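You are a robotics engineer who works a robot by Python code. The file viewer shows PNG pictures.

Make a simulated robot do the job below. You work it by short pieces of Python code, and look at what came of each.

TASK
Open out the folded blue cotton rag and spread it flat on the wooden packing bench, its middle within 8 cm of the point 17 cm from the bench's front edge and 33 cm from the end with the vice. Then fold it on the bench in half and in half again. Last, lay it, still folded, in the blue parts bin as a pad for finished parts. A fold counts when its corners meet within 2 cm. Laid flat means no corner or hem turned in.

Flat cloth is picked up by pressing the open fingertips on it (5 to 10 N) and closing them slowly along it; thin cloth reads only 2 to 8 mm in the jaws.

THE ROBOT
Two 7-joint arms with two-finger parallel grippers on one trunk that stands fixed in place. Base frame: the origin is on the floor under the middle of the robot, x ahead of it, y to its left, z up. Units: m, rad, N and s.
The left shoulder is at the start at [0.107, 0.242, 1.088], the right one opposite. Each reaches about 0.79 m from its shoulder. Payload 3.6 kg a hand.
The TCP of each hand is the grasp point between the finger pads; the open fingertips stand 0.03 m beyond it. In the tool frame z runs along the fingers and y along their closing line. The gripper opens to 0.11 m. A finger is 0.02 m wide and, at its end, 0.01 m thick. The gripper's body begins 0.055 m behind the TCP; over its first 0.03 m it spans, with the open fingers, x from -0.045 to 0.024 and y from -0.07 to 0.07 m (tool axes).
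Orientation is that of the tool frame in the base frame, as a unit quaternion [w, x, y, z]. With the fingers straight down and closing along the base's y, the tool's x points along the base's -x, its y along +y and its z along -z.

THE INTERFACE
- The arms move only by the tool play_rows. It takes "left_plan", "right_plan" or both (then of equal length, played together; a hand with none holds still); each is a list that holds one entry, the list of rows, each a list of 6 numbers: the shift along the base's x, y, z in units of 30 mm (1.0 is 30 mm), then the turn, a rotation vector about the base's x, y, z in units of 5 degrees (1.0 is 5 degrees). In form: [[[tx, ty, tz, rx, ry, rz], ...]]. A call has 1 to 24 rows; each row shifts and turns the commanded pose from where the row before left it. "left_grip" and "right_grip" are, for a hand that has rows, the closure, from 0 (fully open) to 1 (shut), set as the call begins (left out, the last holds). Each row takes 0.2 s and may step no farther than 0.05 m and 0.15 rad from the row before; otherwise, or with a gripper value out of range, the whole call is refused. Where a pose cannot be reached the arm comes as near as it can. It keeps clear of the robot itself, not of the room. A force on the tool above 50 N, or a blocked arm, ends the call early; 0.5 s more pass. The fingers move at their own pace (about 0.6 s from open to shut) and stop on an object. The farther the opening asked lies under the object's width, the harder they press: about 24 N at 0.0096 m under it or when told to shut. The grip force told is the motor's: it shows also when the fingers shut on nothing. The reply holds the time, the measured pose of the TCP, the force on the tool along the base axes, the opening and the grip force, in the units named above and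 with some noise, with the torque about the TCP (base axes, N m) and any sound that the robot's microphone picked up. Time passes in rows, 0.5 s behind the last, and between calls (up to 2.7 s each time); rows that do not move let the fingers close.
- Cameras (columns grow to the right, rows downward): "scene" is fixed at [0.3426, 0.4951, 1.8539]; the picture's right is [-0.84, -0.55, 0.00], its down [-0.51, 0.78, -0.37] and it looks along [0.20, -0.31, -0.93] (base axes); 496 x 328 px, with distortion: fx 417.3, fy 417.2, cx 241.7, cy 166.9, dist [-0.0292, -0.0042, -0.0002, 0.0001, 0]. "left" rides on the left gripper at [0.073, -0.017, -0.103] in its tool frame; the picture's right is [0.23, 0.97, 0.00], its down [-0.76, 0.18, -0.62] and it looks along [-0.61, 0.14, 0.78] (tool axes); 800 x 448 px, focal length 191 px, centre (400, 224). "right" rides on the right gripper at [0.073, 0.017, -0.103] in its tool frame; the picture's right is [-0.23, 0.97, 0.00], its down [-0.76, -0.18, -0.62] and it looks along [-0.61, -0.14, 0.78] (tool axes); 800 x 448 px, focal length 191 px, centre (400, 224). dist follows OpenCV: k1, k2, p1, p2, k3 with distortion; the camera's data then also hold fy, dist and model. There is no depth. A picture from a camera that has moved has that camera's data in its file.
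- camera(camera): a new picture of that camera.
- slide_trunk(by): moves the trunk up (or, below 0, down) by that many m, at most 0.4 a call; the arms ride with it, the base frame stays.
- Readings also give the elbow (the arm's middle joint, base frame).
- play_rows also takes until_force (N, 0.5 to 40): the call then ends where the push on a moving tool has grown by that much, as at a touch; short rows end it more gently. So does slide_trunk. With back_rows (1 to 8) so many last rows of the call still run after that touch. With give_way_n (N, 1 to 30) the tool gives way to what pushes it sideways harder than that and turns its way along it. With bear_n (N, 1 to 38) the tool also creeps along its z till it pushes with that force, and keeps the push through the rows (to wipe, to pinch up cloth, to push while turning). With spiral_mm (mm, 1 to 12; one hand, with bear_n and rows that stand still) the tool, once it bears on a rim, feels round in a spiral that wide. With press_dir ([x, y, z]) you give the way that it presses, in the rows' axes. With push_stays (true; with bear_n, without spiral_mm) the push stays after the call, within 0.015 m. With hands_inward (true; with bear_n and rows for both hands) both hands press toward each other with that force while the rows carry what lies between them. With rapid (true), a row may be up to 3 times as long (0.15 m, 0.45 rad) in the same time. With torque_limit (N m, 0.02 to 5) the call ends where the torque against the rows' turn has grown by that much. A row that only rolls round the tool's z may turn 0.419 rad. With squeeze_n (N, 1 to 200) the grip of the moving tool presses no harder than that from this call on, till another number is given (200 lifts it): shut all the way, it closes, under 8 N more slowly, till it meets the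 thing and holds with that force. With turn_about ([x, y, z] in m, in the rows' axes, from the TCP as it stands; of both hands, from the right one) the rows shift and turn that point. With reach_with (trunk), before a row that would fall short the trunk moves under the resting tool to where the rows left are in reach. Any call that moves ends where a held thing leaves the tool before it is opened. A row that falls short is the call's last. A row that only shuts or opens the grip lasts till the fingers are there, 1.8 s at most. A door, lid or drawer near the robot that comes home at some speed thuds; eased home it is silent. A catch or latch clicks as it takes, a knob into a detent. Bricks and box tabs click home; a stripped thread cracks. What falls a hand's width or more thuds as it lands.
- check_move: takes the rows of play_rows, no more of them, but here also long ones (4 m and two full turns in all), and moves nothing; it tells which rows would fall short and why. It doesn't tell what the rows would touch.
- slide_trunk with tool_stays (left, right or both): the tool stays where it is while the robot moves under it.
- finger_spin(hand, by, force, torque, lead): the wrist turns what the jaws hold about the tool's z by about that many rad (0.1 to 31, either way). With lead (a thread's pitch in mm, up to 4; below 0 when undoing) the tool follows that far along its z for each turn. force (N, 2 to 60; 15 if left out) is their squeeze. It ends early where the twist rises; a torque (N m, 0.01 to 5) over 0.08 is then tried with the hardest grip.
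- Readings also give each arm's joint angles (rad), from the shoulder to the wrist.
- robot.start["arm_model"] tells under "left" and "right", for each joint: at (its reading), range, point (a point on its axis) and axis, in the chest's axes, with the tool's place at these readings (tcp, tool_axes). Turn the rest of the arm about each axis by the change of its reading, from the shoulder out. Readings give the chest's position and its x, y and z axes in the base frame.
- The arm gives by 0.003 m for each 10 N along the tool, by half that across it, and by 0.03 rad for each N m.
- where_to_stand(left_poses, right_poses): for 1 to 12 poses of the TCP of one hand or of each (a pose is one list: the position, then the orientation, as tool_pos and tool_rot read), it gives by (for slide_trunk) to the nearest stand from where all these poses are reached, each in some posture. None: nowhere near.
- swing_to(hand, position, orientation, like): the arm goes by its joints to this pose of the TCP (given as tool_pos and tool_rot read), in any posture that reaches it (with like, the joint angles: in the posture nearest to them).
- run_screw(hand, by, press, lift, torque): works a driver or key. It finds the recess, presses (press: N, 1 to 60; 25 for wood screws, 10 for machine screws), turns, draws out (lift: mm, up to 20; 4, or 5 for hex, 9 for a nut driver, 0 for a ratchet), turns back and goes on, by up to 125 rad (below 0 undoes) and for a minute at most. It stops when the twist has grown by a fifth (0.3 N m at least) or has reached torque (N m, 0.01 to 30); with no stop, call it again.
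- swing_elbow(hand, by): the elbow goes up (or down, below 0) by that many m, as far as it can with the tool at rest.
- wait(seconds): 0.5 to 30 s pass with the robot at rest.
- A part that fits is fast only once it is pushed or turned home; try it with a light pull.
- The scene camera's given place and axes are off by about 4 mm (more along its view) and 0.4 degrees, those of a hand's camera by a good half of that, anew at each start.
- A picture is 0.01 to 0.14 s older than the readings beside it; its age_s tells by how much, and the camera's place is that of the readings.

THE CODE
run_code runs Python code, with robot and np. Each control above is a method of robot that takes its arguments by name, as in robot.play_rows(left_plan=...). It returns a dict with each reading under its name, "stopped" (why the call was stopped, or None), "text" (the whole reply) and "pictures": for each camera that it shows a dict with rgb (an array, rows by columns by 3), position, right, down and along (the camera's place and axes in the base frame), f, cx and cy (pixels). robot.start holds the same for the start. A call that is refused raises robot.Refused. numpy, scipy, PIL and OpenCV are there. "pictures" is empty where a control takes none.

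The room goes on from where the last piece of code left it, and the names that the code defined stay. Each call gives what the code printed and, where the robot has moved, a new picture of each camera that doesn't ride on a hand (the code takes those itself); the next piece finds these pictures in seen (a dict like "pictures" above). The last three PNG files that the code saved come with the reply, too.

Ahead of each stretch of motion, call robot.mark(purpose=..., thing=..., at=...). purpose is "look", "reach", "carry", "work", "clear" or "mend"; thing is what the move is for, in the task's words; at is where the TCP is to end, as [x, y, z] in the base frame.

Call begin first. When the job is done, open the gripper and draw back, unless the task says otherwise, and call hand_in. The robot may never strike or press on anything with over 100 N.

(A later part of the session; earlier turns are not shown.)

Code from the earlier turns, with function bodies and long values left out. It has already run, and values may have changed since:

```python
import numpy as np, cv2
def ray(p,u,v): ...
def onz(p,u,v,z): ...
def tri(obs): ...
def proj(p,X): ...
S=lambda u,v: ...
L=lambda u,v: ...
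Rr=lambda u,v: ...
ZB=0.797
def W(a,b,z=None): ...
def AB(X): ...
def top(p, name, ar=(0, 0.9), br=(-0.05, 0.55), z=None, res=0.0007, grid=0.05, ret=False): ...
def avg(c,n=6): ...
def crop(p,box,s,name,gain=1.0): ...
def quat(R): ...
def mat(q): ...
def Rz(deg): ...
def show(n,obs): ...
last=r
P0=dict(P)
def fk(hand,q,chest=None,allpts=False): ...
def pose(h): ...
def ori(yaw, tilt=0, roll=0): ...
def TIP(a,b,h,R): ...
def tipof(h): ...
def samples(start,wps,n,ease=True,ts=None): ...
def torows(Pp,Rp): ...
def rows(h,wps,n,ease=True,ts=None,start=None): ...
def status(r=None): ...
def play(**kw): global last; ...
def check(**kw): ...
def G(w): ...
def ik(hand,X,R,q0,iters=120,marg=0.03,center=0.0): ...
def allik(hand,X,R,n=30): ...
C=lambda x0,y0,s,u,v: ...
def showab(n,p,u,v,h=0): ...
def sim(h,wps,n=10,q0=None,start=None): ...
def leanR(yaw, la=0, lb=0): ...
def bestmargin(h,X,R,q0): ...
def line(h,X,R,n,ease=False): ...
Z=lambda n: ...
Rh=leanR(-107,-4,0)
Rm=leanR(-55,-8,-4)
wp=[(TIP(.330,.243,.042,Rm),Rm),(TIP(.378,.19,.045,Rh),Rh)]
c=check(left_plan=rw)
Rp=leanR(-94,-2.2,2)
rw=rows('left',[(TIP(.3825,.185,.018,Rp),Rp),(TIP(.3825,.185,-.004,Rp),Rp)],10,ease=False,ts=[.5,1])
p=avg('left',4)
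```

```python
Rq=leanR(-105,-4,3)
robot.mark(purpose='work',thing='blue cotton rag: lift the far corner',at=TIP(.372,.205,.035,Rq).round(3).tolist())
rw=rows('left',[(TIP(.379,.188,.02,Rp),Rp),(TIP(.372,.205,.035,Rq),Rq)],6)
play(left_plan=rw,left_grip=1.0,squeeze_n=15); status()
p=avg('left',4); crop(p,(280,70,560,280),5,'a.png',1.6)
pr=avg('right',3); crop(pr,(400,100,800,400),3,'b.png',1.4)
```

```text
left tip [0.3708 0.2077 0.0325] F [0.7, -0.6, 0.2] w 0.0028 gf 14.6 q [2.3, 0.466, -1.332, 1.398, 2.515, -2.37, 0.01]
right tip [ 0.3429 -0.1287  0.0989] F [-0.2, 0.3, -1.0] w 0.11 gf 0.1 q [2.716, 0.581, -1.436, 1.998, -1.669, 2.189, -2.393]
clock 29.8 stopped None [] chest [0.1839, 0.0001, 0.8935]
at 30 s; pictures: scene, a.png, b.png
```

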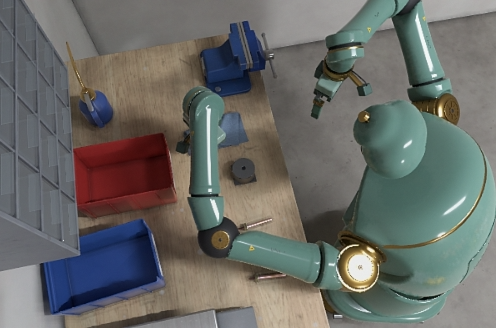

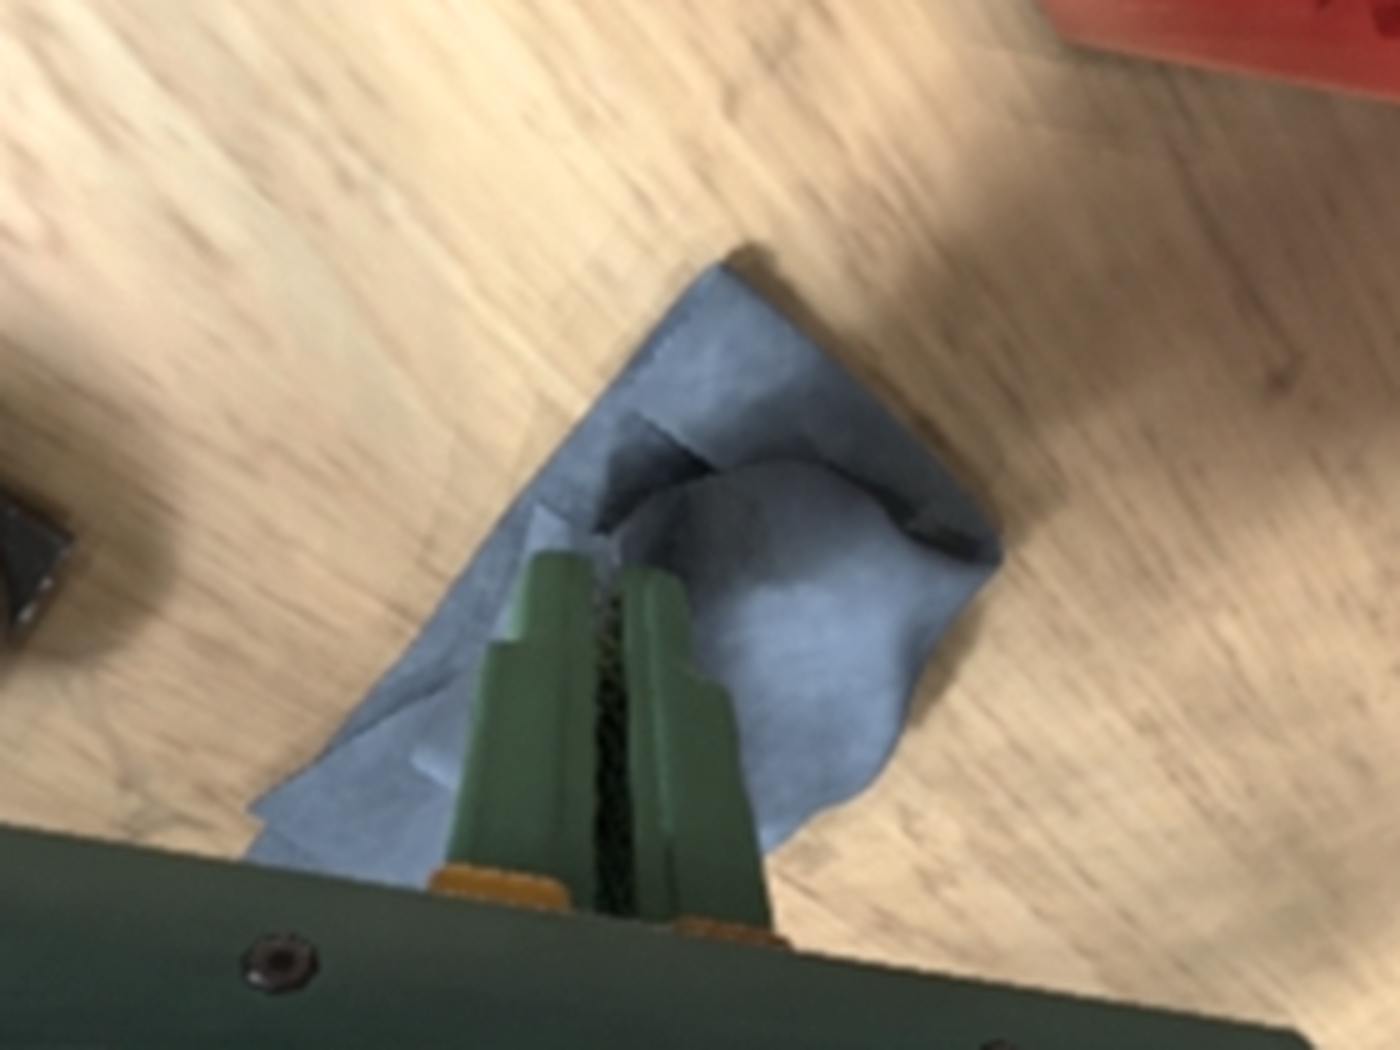

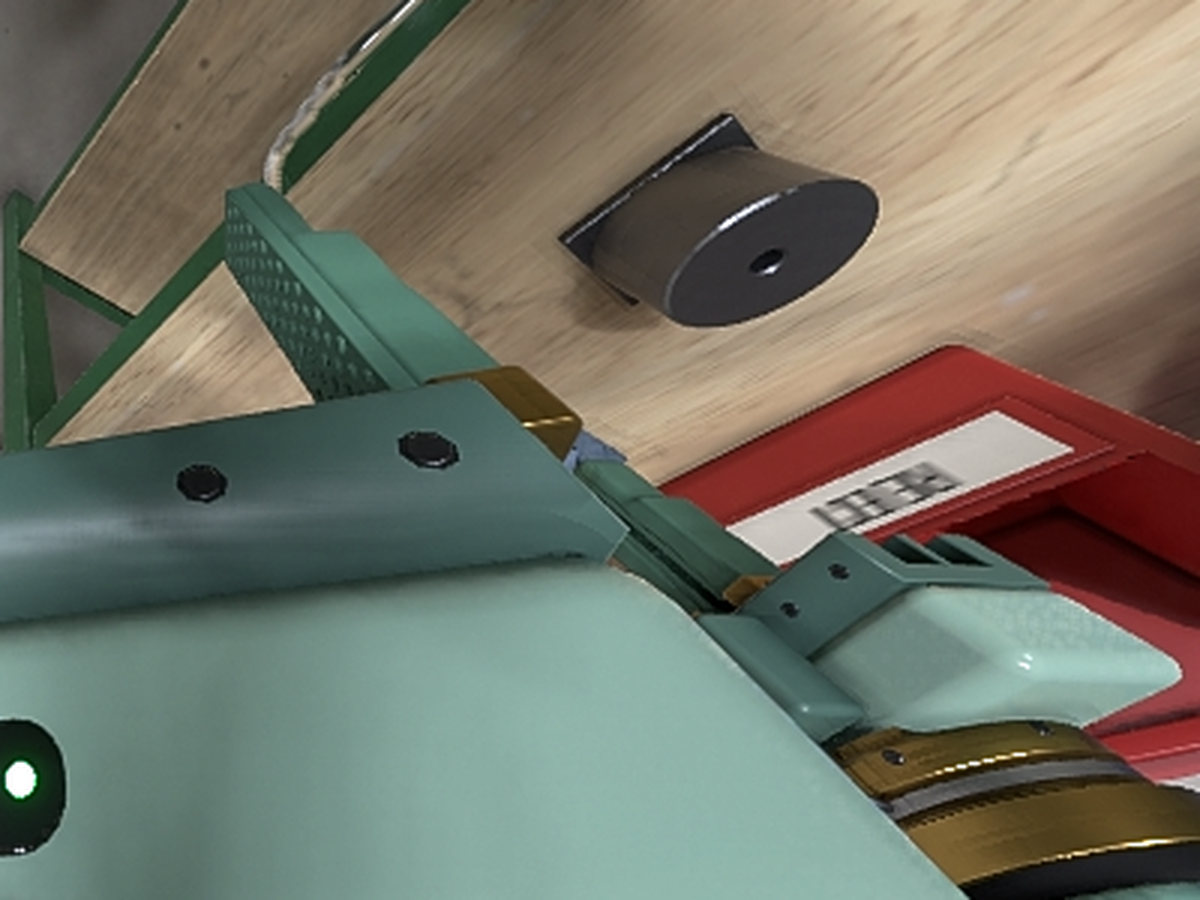

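```python
RL2=leanR(-135,-5,3)
RR=leanR(-135,0,10)
wl=[(TIP(.357,.25,.045,RL2),RL2)]
wr=[(TIP(.345,-.03,.08,leanR(-70,0,6)),leanR(-70,0,6)),(TIP(.349,.095,.035,RR),RR)]
rl=rows('left',wl,12)+Z(10); rr=rows('right',wr,22)
print(np.abs(np.linalg.norm(np.array(rr)[:,3:],axis=1)).max()*np.radians(5))
c=check(left_plan=rl,right_plan=rr)
if 'short' not in c['text']:
    robot.mark(purpose='reach',thing='blue cotton rag, near free corner',at=wr[-1][0].round(3).tolist())
    play(left_plan=rl,right_plan=rr,right_grip=G(0.025)); status()
    p=avg('right',5); crop(p,(0,0,800,448),2,'a.png',1.4)
    top(p,'t.png',ar=(.20,.48),br=(0.02,.32),z=ZB+.006,res=0.0003,grid=0.02)
```

```text
0.14815571364519198
check: every row is in reach
left tip [0.3573 0.2489 0.0459] F [-0.2, -0.7, 0.3] w 0.0027 gf 14.2 q [2.262, 0.403, -1.225, 1.176, 2.452, -2.466, -0.63]
right tip [0.3494 0.0935 0.0354] F [-0.7, -0.5, 0.4] w 0.0246 gf 0.1 q [2.41, 0.093, -1.443, 1.386, -2.039, 1.991, -0.115]
clock 34.7 stopped None [] chest [0.1832, 0.0003, 0.8934]
at 35 s; pictures: scene, a.png, t.png
```

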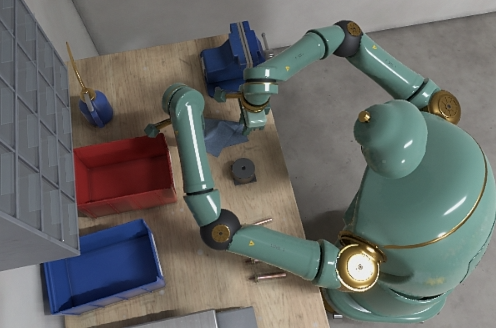

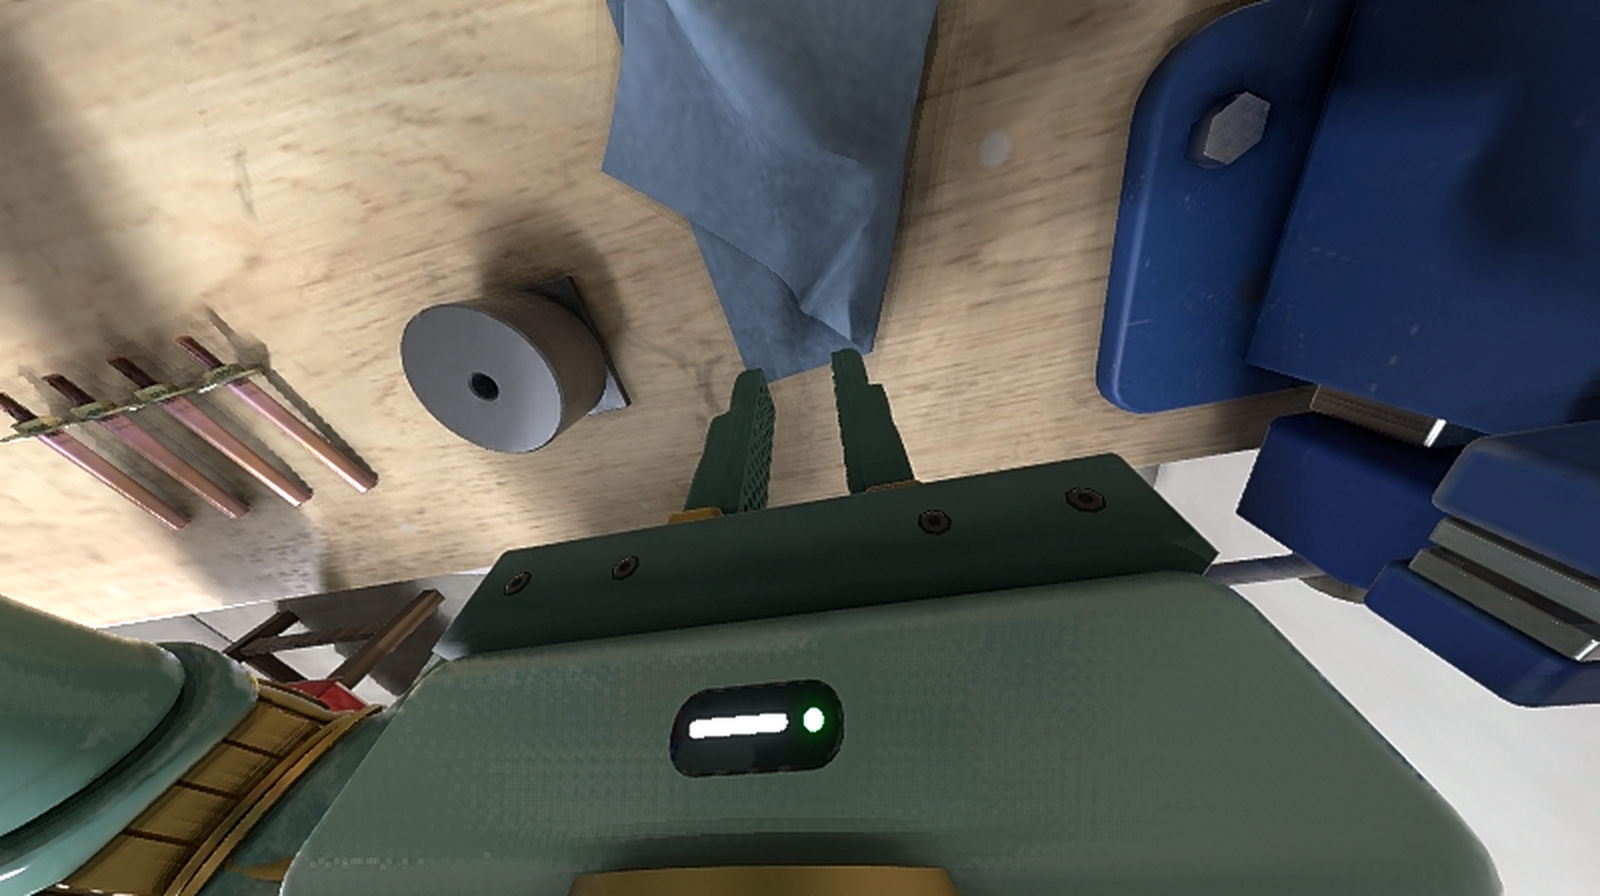

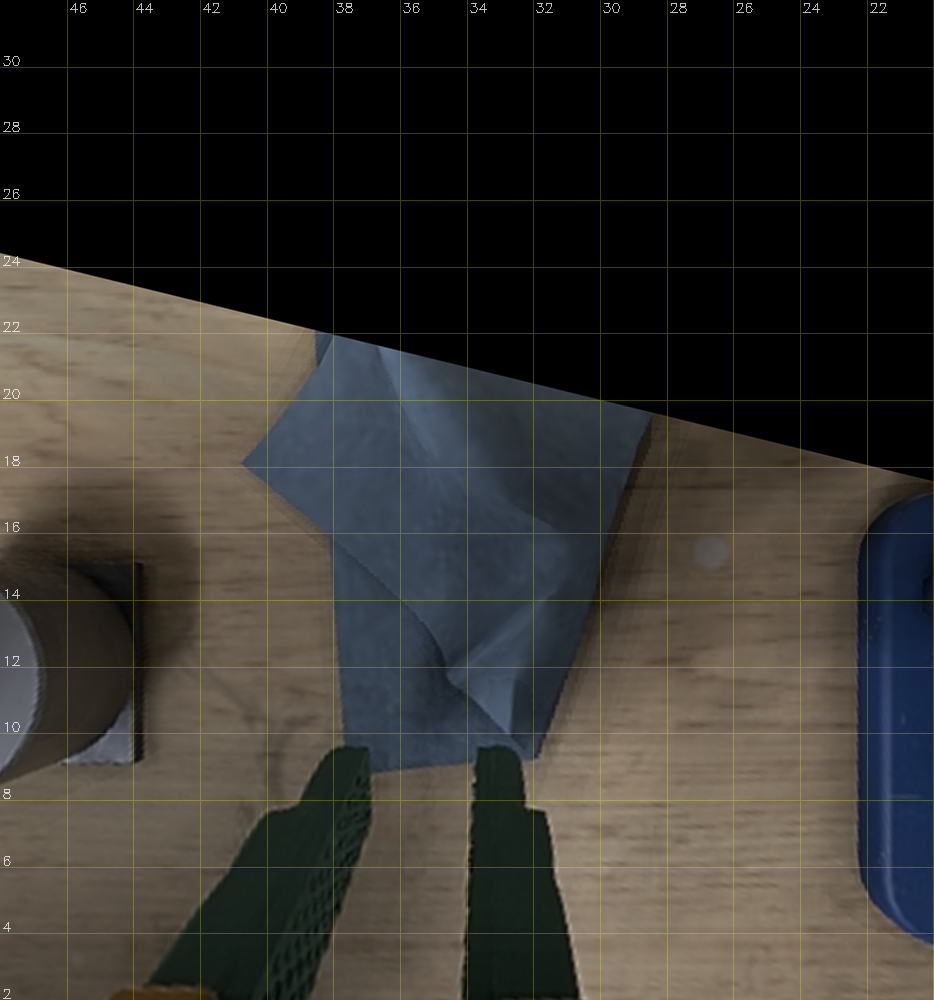

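```python
pr=p
pl=avg('left',5); crop(pl,(280,70,560,280),5,'a.png',1.7)
ps=avg('scene',5); crop(ps,(180,95,280,175),12,'b.png',1.6)
crop(pr,(280,0,500,200),5,'c.png',1.9)
```

```text
at 35 s; pictures: a.png, b.png, c.png
```

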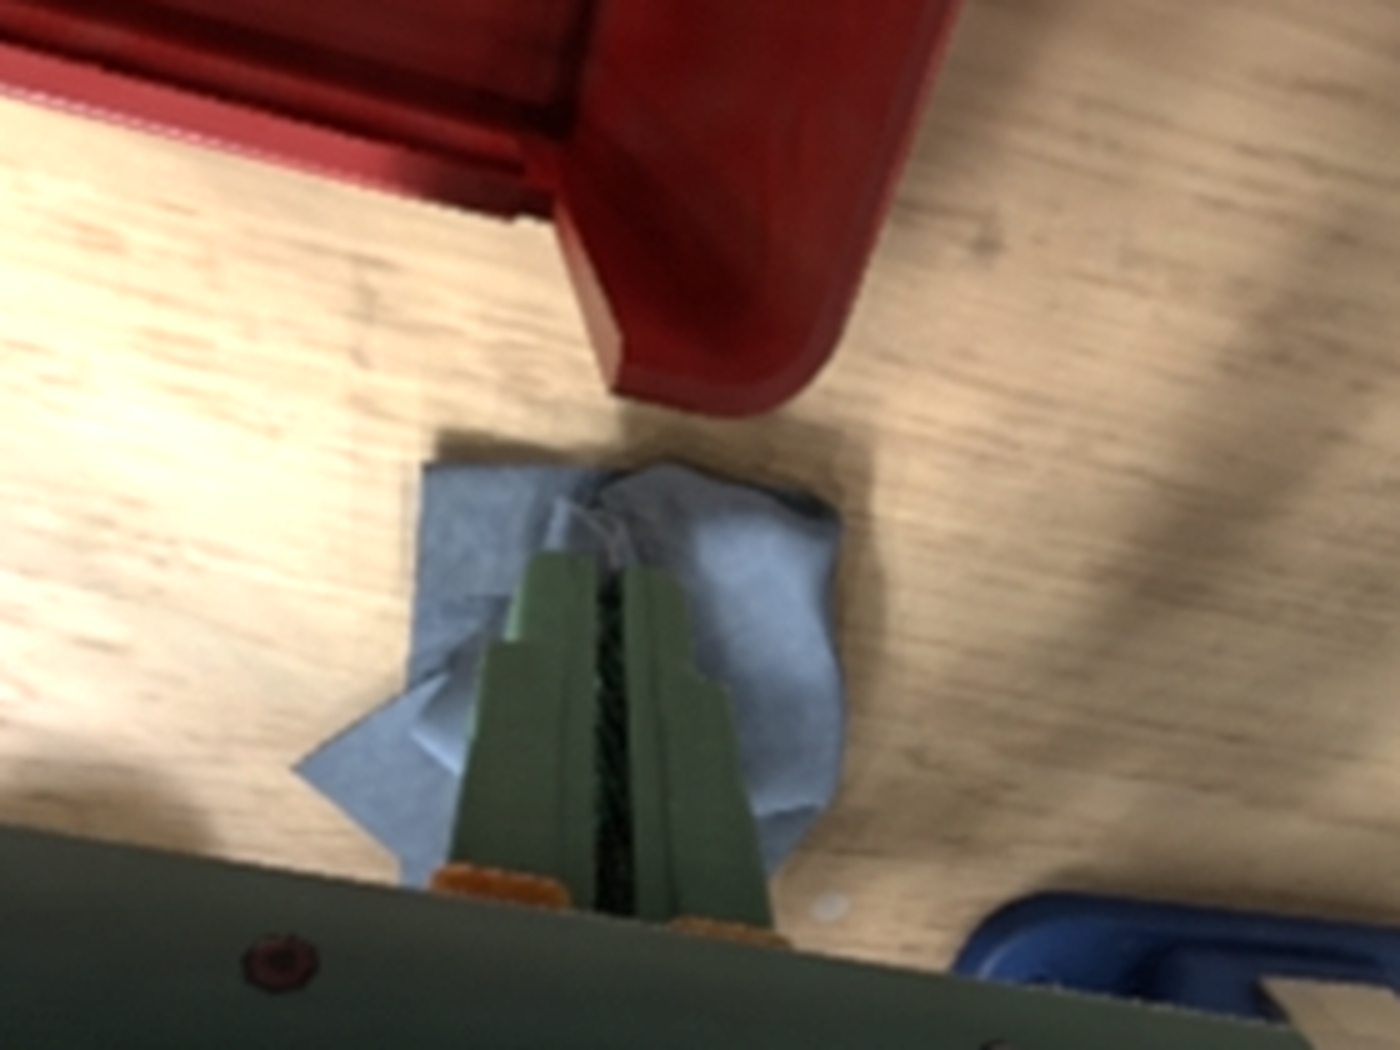

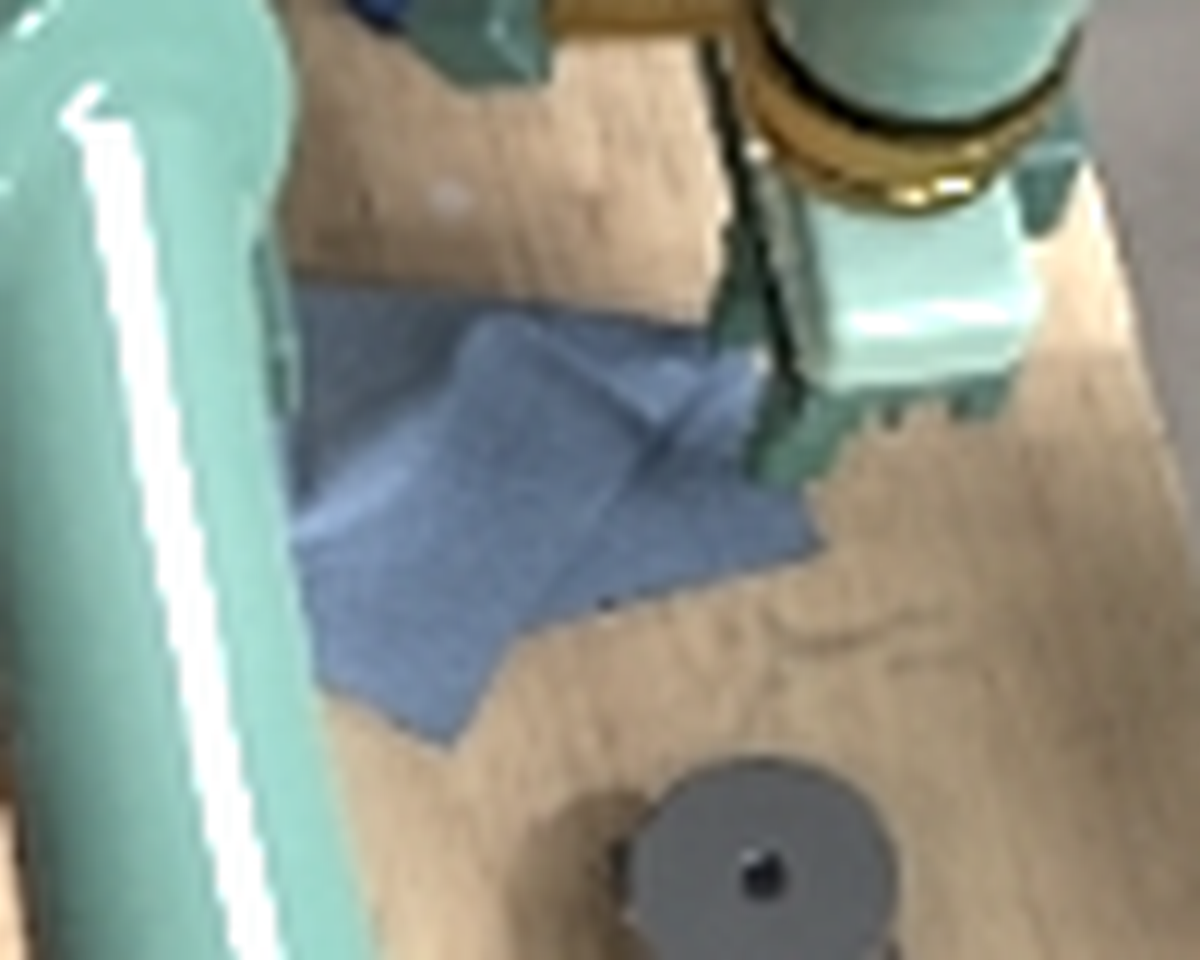

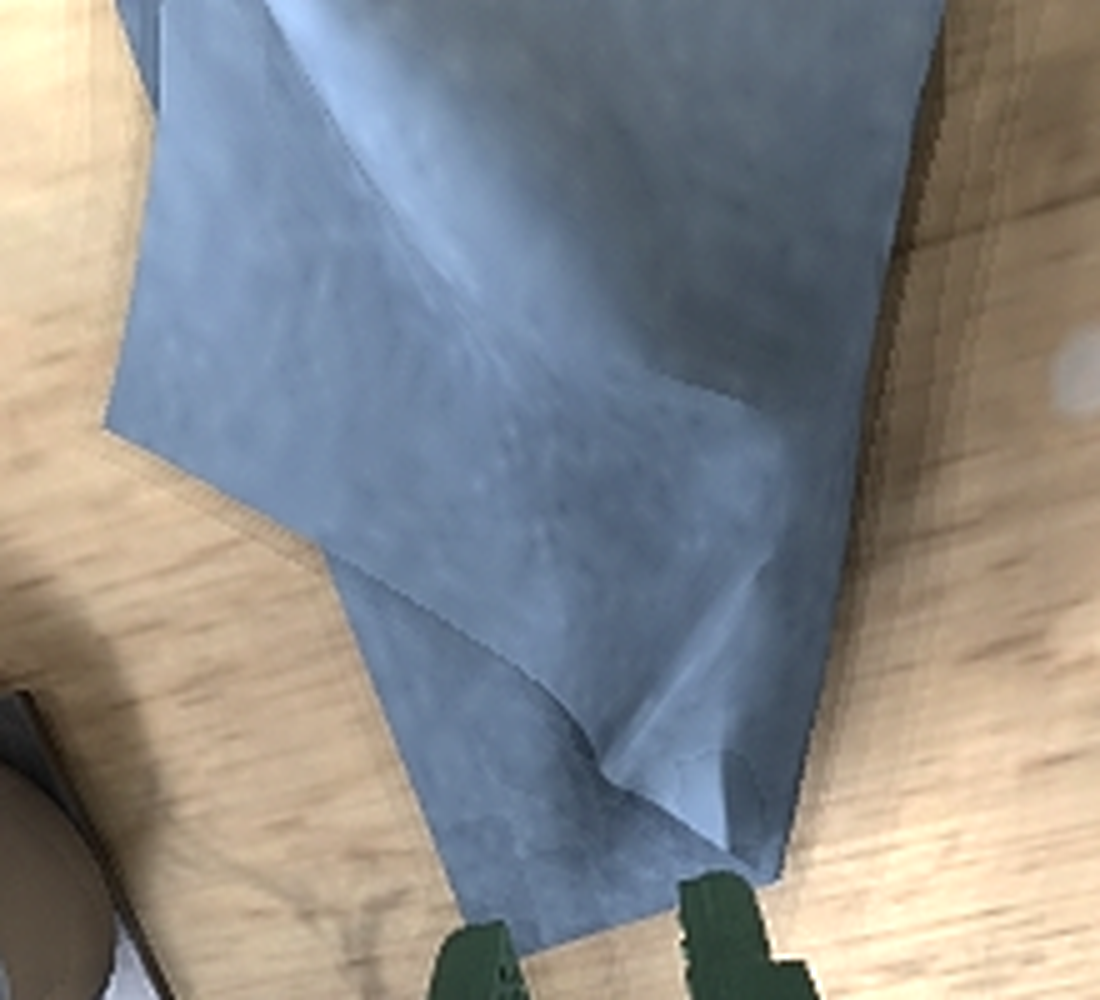

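```python
show('red post',[(P0['left'],*C(310,170,6,355,405)),(P0['right'],*C(530,60,5,618,657))])
print('post corner on planes',[ (h,AB(onz(pl,*C(280,70,5,612,392),ZB+h)).round(3)) for h in (.11,.12,.13)])
show('vice bolt',[(pr,*C(0,0,2,1235,128)),(P0['right'],*C(430,100,8,215,1008)),(P0['scene'],*C(0,0,3,654,267))])
show('jaw gap end',[(pr,*C(0,0,2,1425,550)),(P0['left'],*C(0,0,2,322,410))])
show('spot',[(pr,*C(0,0,2,995,149)),(pl,*C(280,70,5,830,907)),(P0['right'],*C(448,150,14,368,822))])
show('L2 corner',[(pr,*C(280,0,5,104,430)),(pl,*C(280,70,5,292,768))])
crop(pr,(540,150,800,370),5,'a.png',1.8)
crop(P0['scene'],(190,10,290,110),10,'b.png',1.8)
crop(P0['left'],(90,140,270,260),7,'c.png',1.8)
```

```text
red post [0.65  0.306 0.927] ab [0.505 0.298] h 0.13 [0.0001, 0.0001]
post corner on planes [(0.11, array([0.376, 0.297])), (0.12, array([0.378, 0.3  ])), (0.13, array([0.38 , 0.302]))]
vice bolt [ 0.755 -0.017  0.815] ab [0.202 0.143] h 0.018 [0.0027, 0.0053, 0.0039]
jaw gap end [ 0.681 -0.075  0.903] ab [0.213 0.05 ] h 0.106 [0.0017, 0.0017]
spot [0.715 0.036 0.798] ab [0.268 0.153] h 0.001 [0.003, 0.0014, 0.0018]
L2 corner [0.635 0.156 0.801] ab [0.409 0.181] h 0.004 [0.0008, 0.0008]
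at 35 s; pictures: a.png, b.png, c.png
```

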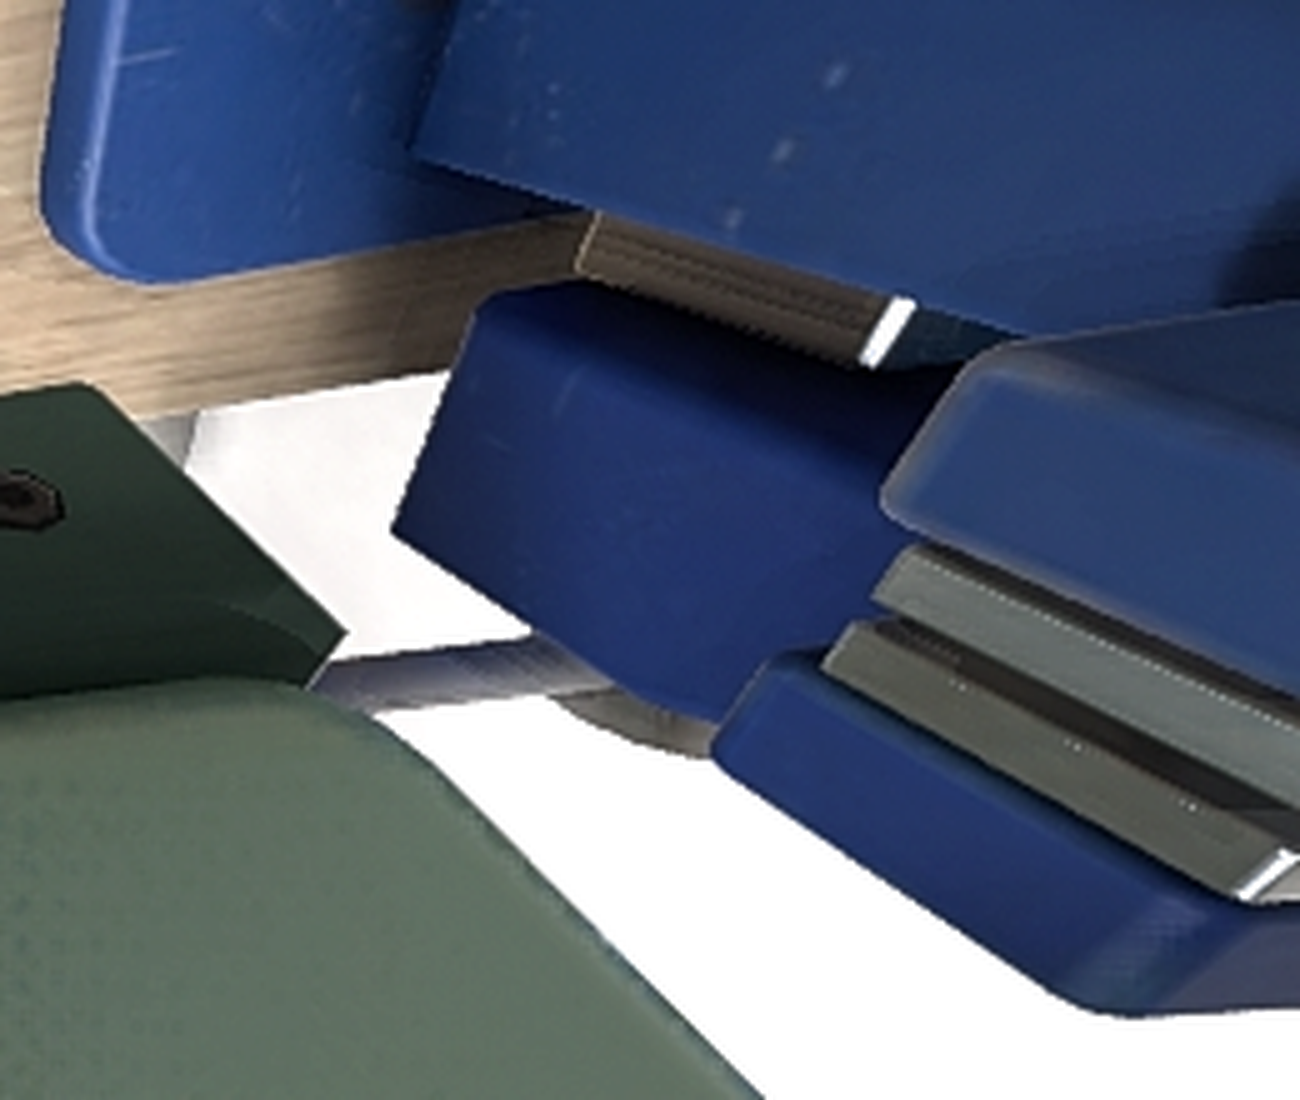

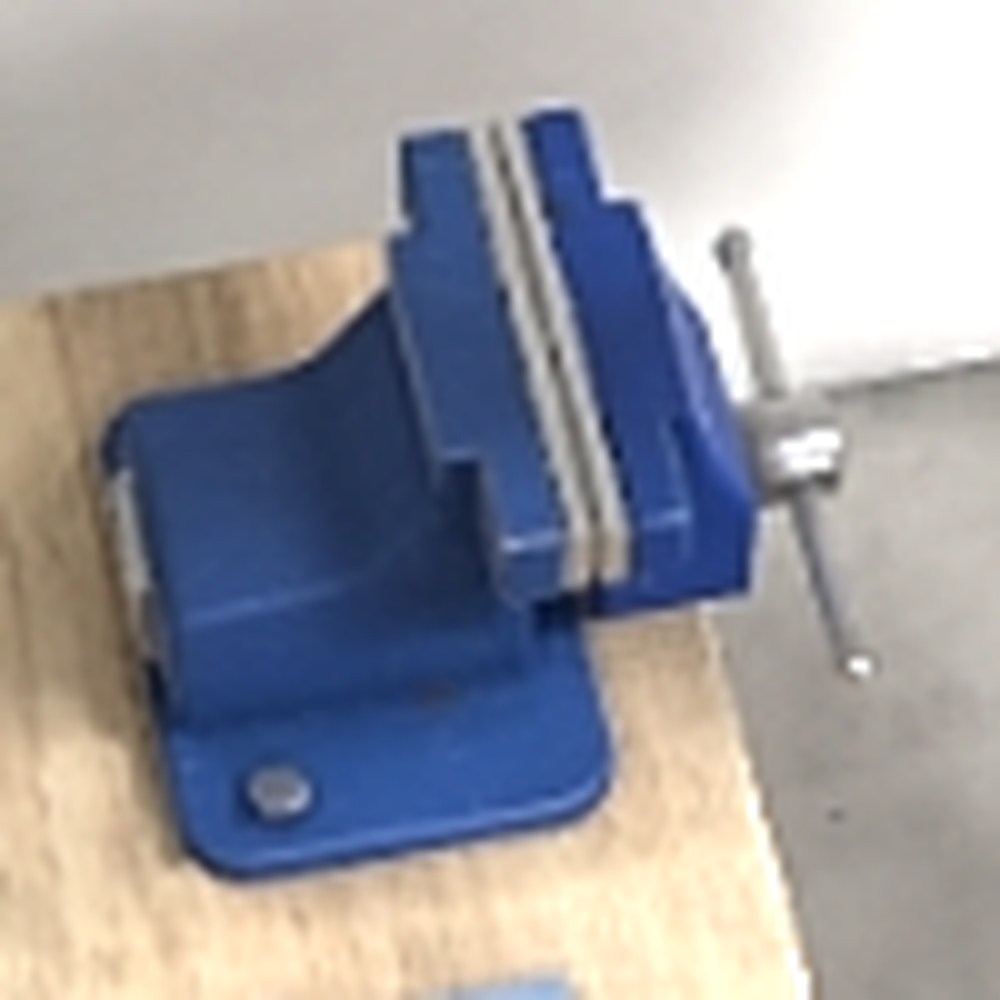

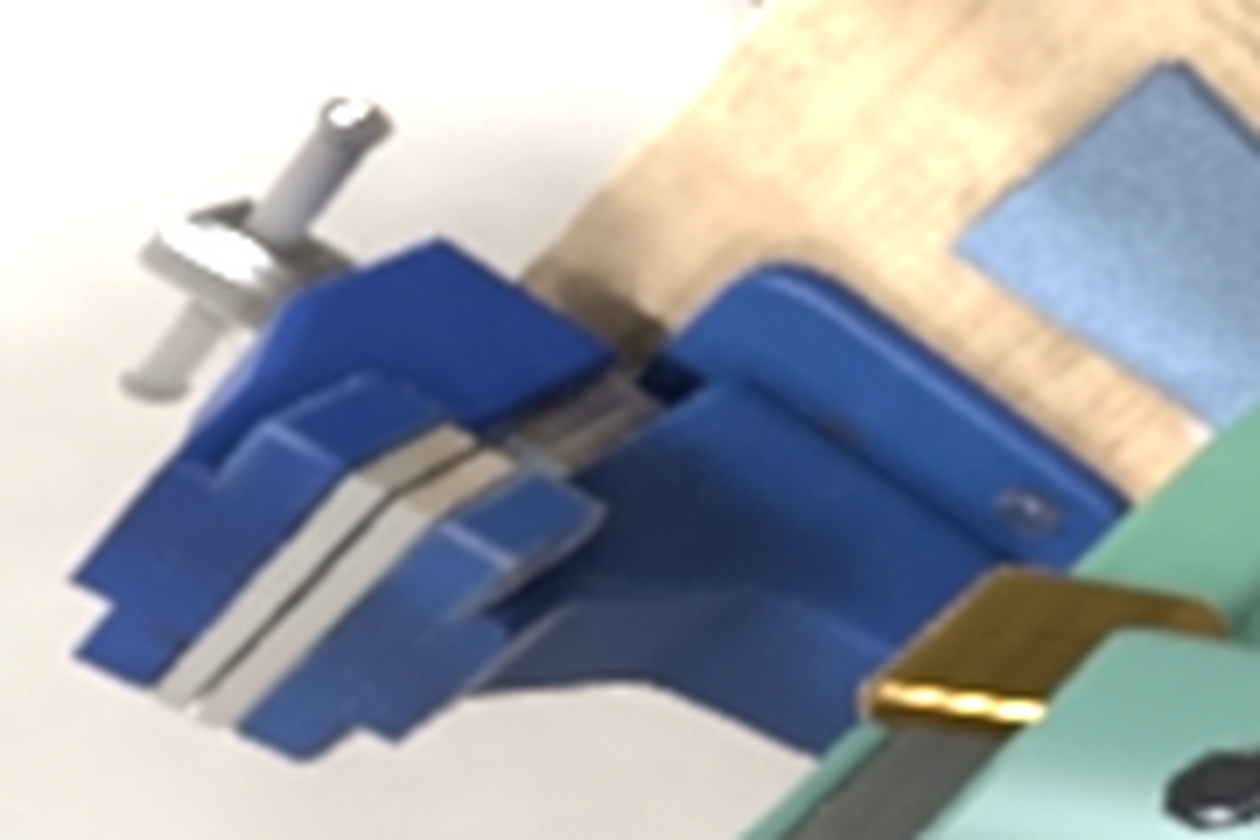

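```python
Rd=leanR(-135,-5,11)
robot.mark(purpose='mend',thing='blue cotton rag: set the far corner down to free the caught pleat',at=TIP(.373,.245,.018,Rd).round(3).tolist())
play(left_plan=rows('left',[(TIP(.373,.245,.018,Rd),Rd)],5)); status()
Ru=leanR(-135,-22,4)
RR2=leanR(-174,-1.5,8)
rl=Z(1)+rows('left',[(TIP(.371,.25,.06,leanR(-135,-10,9)),leanR(-135,-10,9)),(TIP(.365,.275,.15,Ru),Ru)],9)+Z(4)
rr=Z(5)+rows('right',[(TIP(.385,.175,.04,RR2),RR2)],9)
c=check(left_plan=rl,right_plan=rr)
if 'short' not in c['text']:
    robot.mark(purpose='reach',thing='blue cotton rag, near free corner',at=TIP(.385,.175,.04,RR2).round(3).tolist())
    play(left_plan=rl,right_plan=rr,left_grip=G(0.022),right_grip=G(0.021)); status()
    p=avg('right',5); crop(p,(200,0,600,280),3,'a.png',1.7)
    top(p,'t.png',ar=(.20,.48),br=(0.02,.32),z=ZB+.006,res=0.0003,grid=0.02)
```

```text
left tip [0.3734 0.2456 0.0173] F [0.5, 0.4, -0.1] w 0.0027 gf 14.3 q [2.211, 0.485, -1.258, 1.424, 2.33, -2.419, -0.541]
right tip [0.348  0.0947 0.0354] F [0.4, -0.5, 0.5] w 0.0246 gf 0.1 q [2.41, 0.093, -1.443, 1.384, -2.039, 1.991, -0.119]
clock 36.2 stopped None [] chest [0.1833, 0.0004, 0.8934]
check: every row is in reach
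left tip [0.3674 0.2746 0.1515] F [-0.3, 0.7, -0.4] w 0.0217 gf 0.1 q [2.37, 0.483, -1.038, 1.157, 2.384, -2.388, -0.754]
right tip [0.3867 0.1739 0.0393] F [-0.4, 0.1, 0.4] w 0.0208 gf 0.1 q [2.452, -0.307, -1.459, 0.764, -2.124, 2.08, 0.3]
clock 40.2 stopped None [] chest [0.1847, 0.0002, 0.8908]
at 40 s; pictures: scene, a.png, t.png
```

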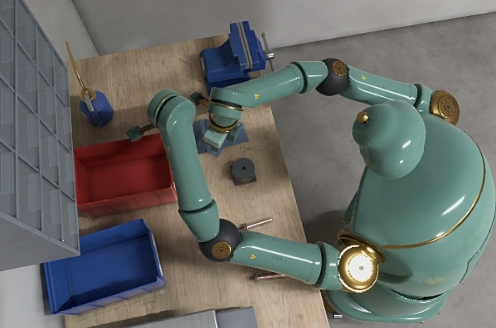

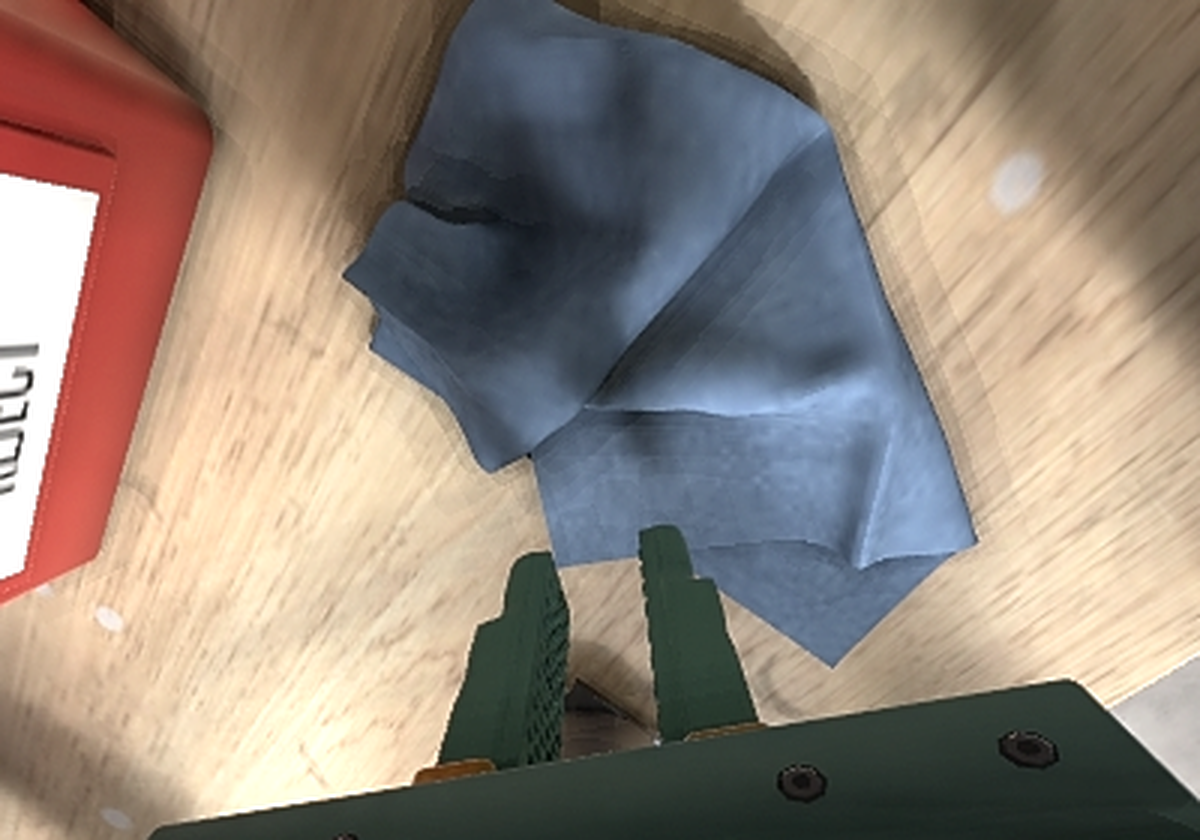

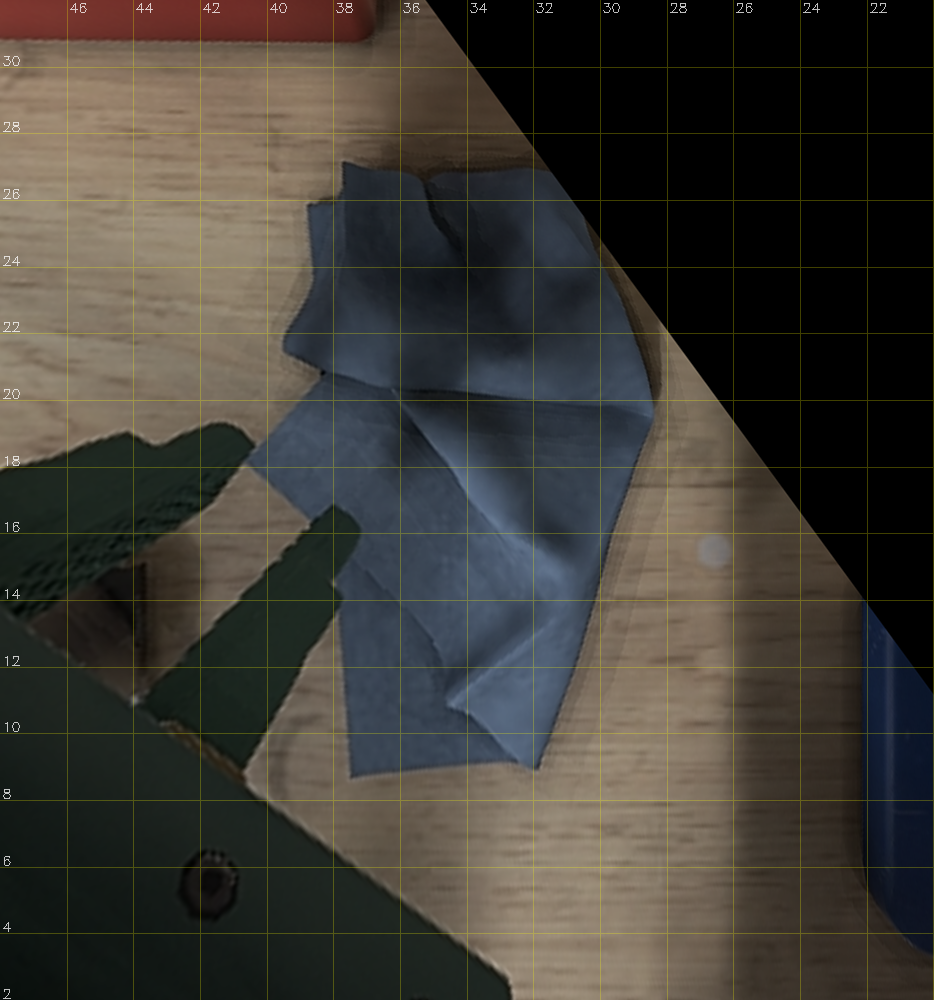

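```python
Rp=leanR(-176,-5.3,3.6)
rw=rows('right',[(TIP(.383,.177,.018,Rp),Rp),(TIP(.383,.177,-.003,Rp),Rp)],9,ease=False,ts=[.5,1])
c=check(right_plan=rw)
if 'short' not in c['text']:
    robot.mark(purpose='reach',thing='blue cotton rag, near free corner',at=TIP(.383,.177,.005,Rp).round(3).tolist())
    play(right_plan=rw,until_force=3); status()
    p=avg('right',4); crop(p,(280,90,520,270),5,'a.png',1.6)
```

```text
check: every row is in reach
left tip [0.3674 0.2745 0.1516] F [-0.2, -0.2, -0.8] w 0.0217 gf 0.0 q [2.37, 0.483, -1.038, 1.157, 2.384, -2.388, -0.754]
right tip [0.3829 0.1778 0.0057] F [0.9, -0.6, 2.1] w 0.0208 gf 0.0 q [2.421, -0.4, -1.553, 0.632, -2.138, 2.105, 0.244]
clock 42.5 stopped stopped in row 9 (right hand): the force on the tool changed by as much as was asked; the commanded pose now lies on the row's line, as far along as the tool got [] chest [0.1846, 0.0001, 0.8908]
at 43 s; pictures: scene, a.png
```

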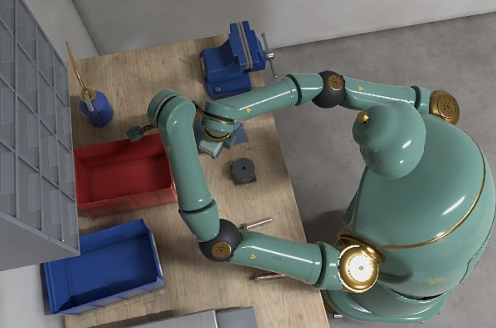

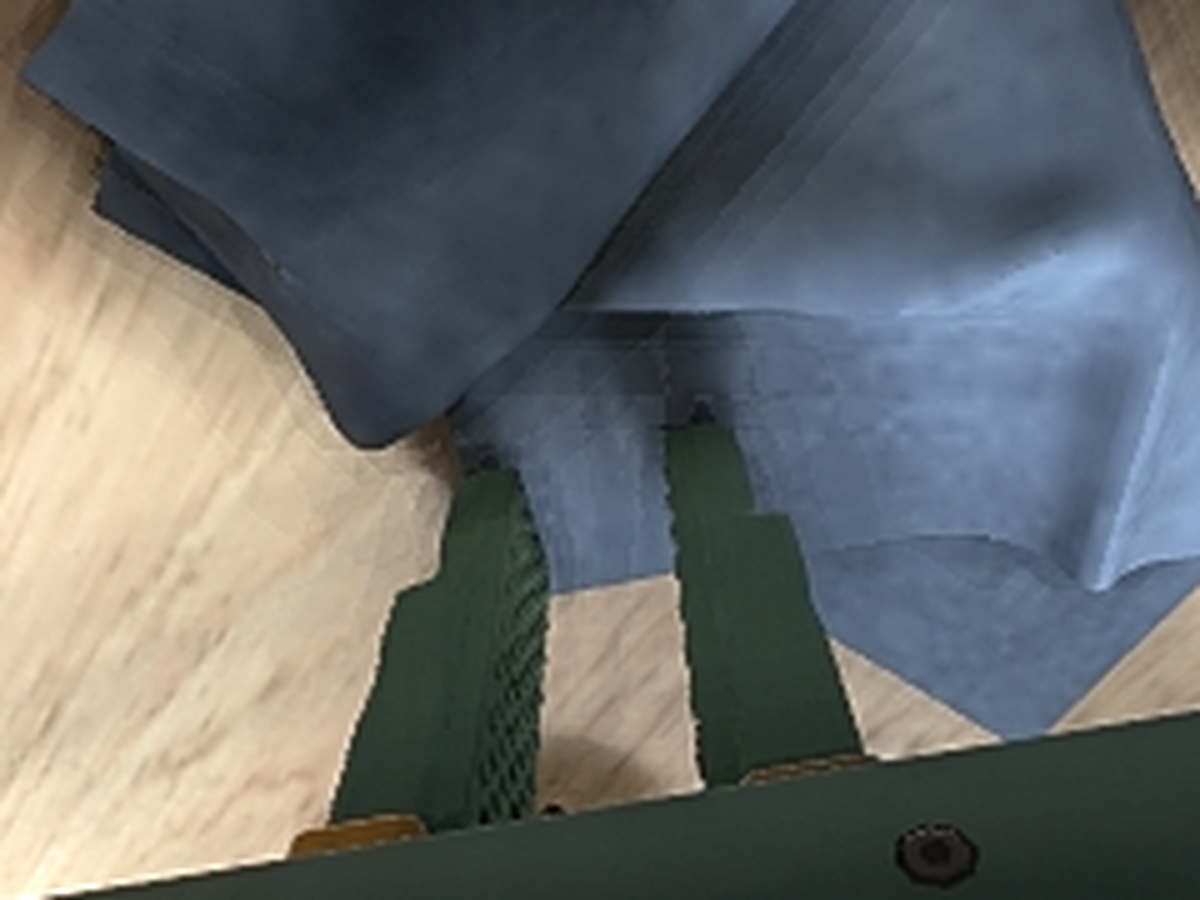

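```python
def pinch(h,f=5,n=5):
    play(**{h+'_plan':Z(3)},bear_n=f,push_stays=True)
    play(**{h+'_plan':Z(n),h+'_grip':1.0},bear_n=f,squeeze_n=7); status()
robot.mark(purpose='work',thing='blue cotton rag: pinch the near corner',at=pose('right')[0].round(3).tolist())
pinch('right')
p=avg('right',4); crop(p,(280,90,520,270),5,'a.png',1.6)
if last['right_width']>0.0008:
    Rq=leanR(-165,-3,7)
    robot.mark(purpose='work',thing='blue cotton rag: draw the near corner to the front',at=TIP(.382,.15,.03,Rq).round(3).tolist())
    play(right_plan=rows('right',[(TIP(.383,.172,.02,Rp),Rp),(TIP(.382,.15,.03,Rq),Rq)],6),right_grip=1.0,squeeze_n=15); status()
    p=avg('right',4); crop(p,(240,0,560,270),4,'b.png',1.6)
```

```text
left tip [0.3676 0.2743 0.1518] F [-0.1, -0.8, -0.5] w 0.0217 gf 0.1 q [2.37, 0.483, -1.038, 1.157, 2.384, -2.388, -0.754]
right tip [0.3818 0.1766 0.0056] F [-0.2, -0.1, 4.5] w 0.002 gf 8.4 q [2.423, -0.398, -1.557, 0.635, -2.138, 2.108, 0.246]
clock 45.6 stopped None [] chest [0.1843, 0.0001, 0.8909]
left tip [0.3673 0.2746 0.1515] F [0.6, -0.1, 0.2] w 0.0217 gf 0.1 q [2.37, 0.483, -1.038, 1.157, 2.384, -2.388, -0.754]
right tip [0.3818 0.1501 0.0283] F [0.7, 0.2, -0.2] w 0.0018 gf 13.7 q [2.436, -0.194, -1.477, 1.0, -2.108, 2.061, 0.267]
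clock 47.3 stopped None [] chest [0.1847, 0.0001, 0.8908]
at 47 s; pictures: scene, a.png, b.png
```

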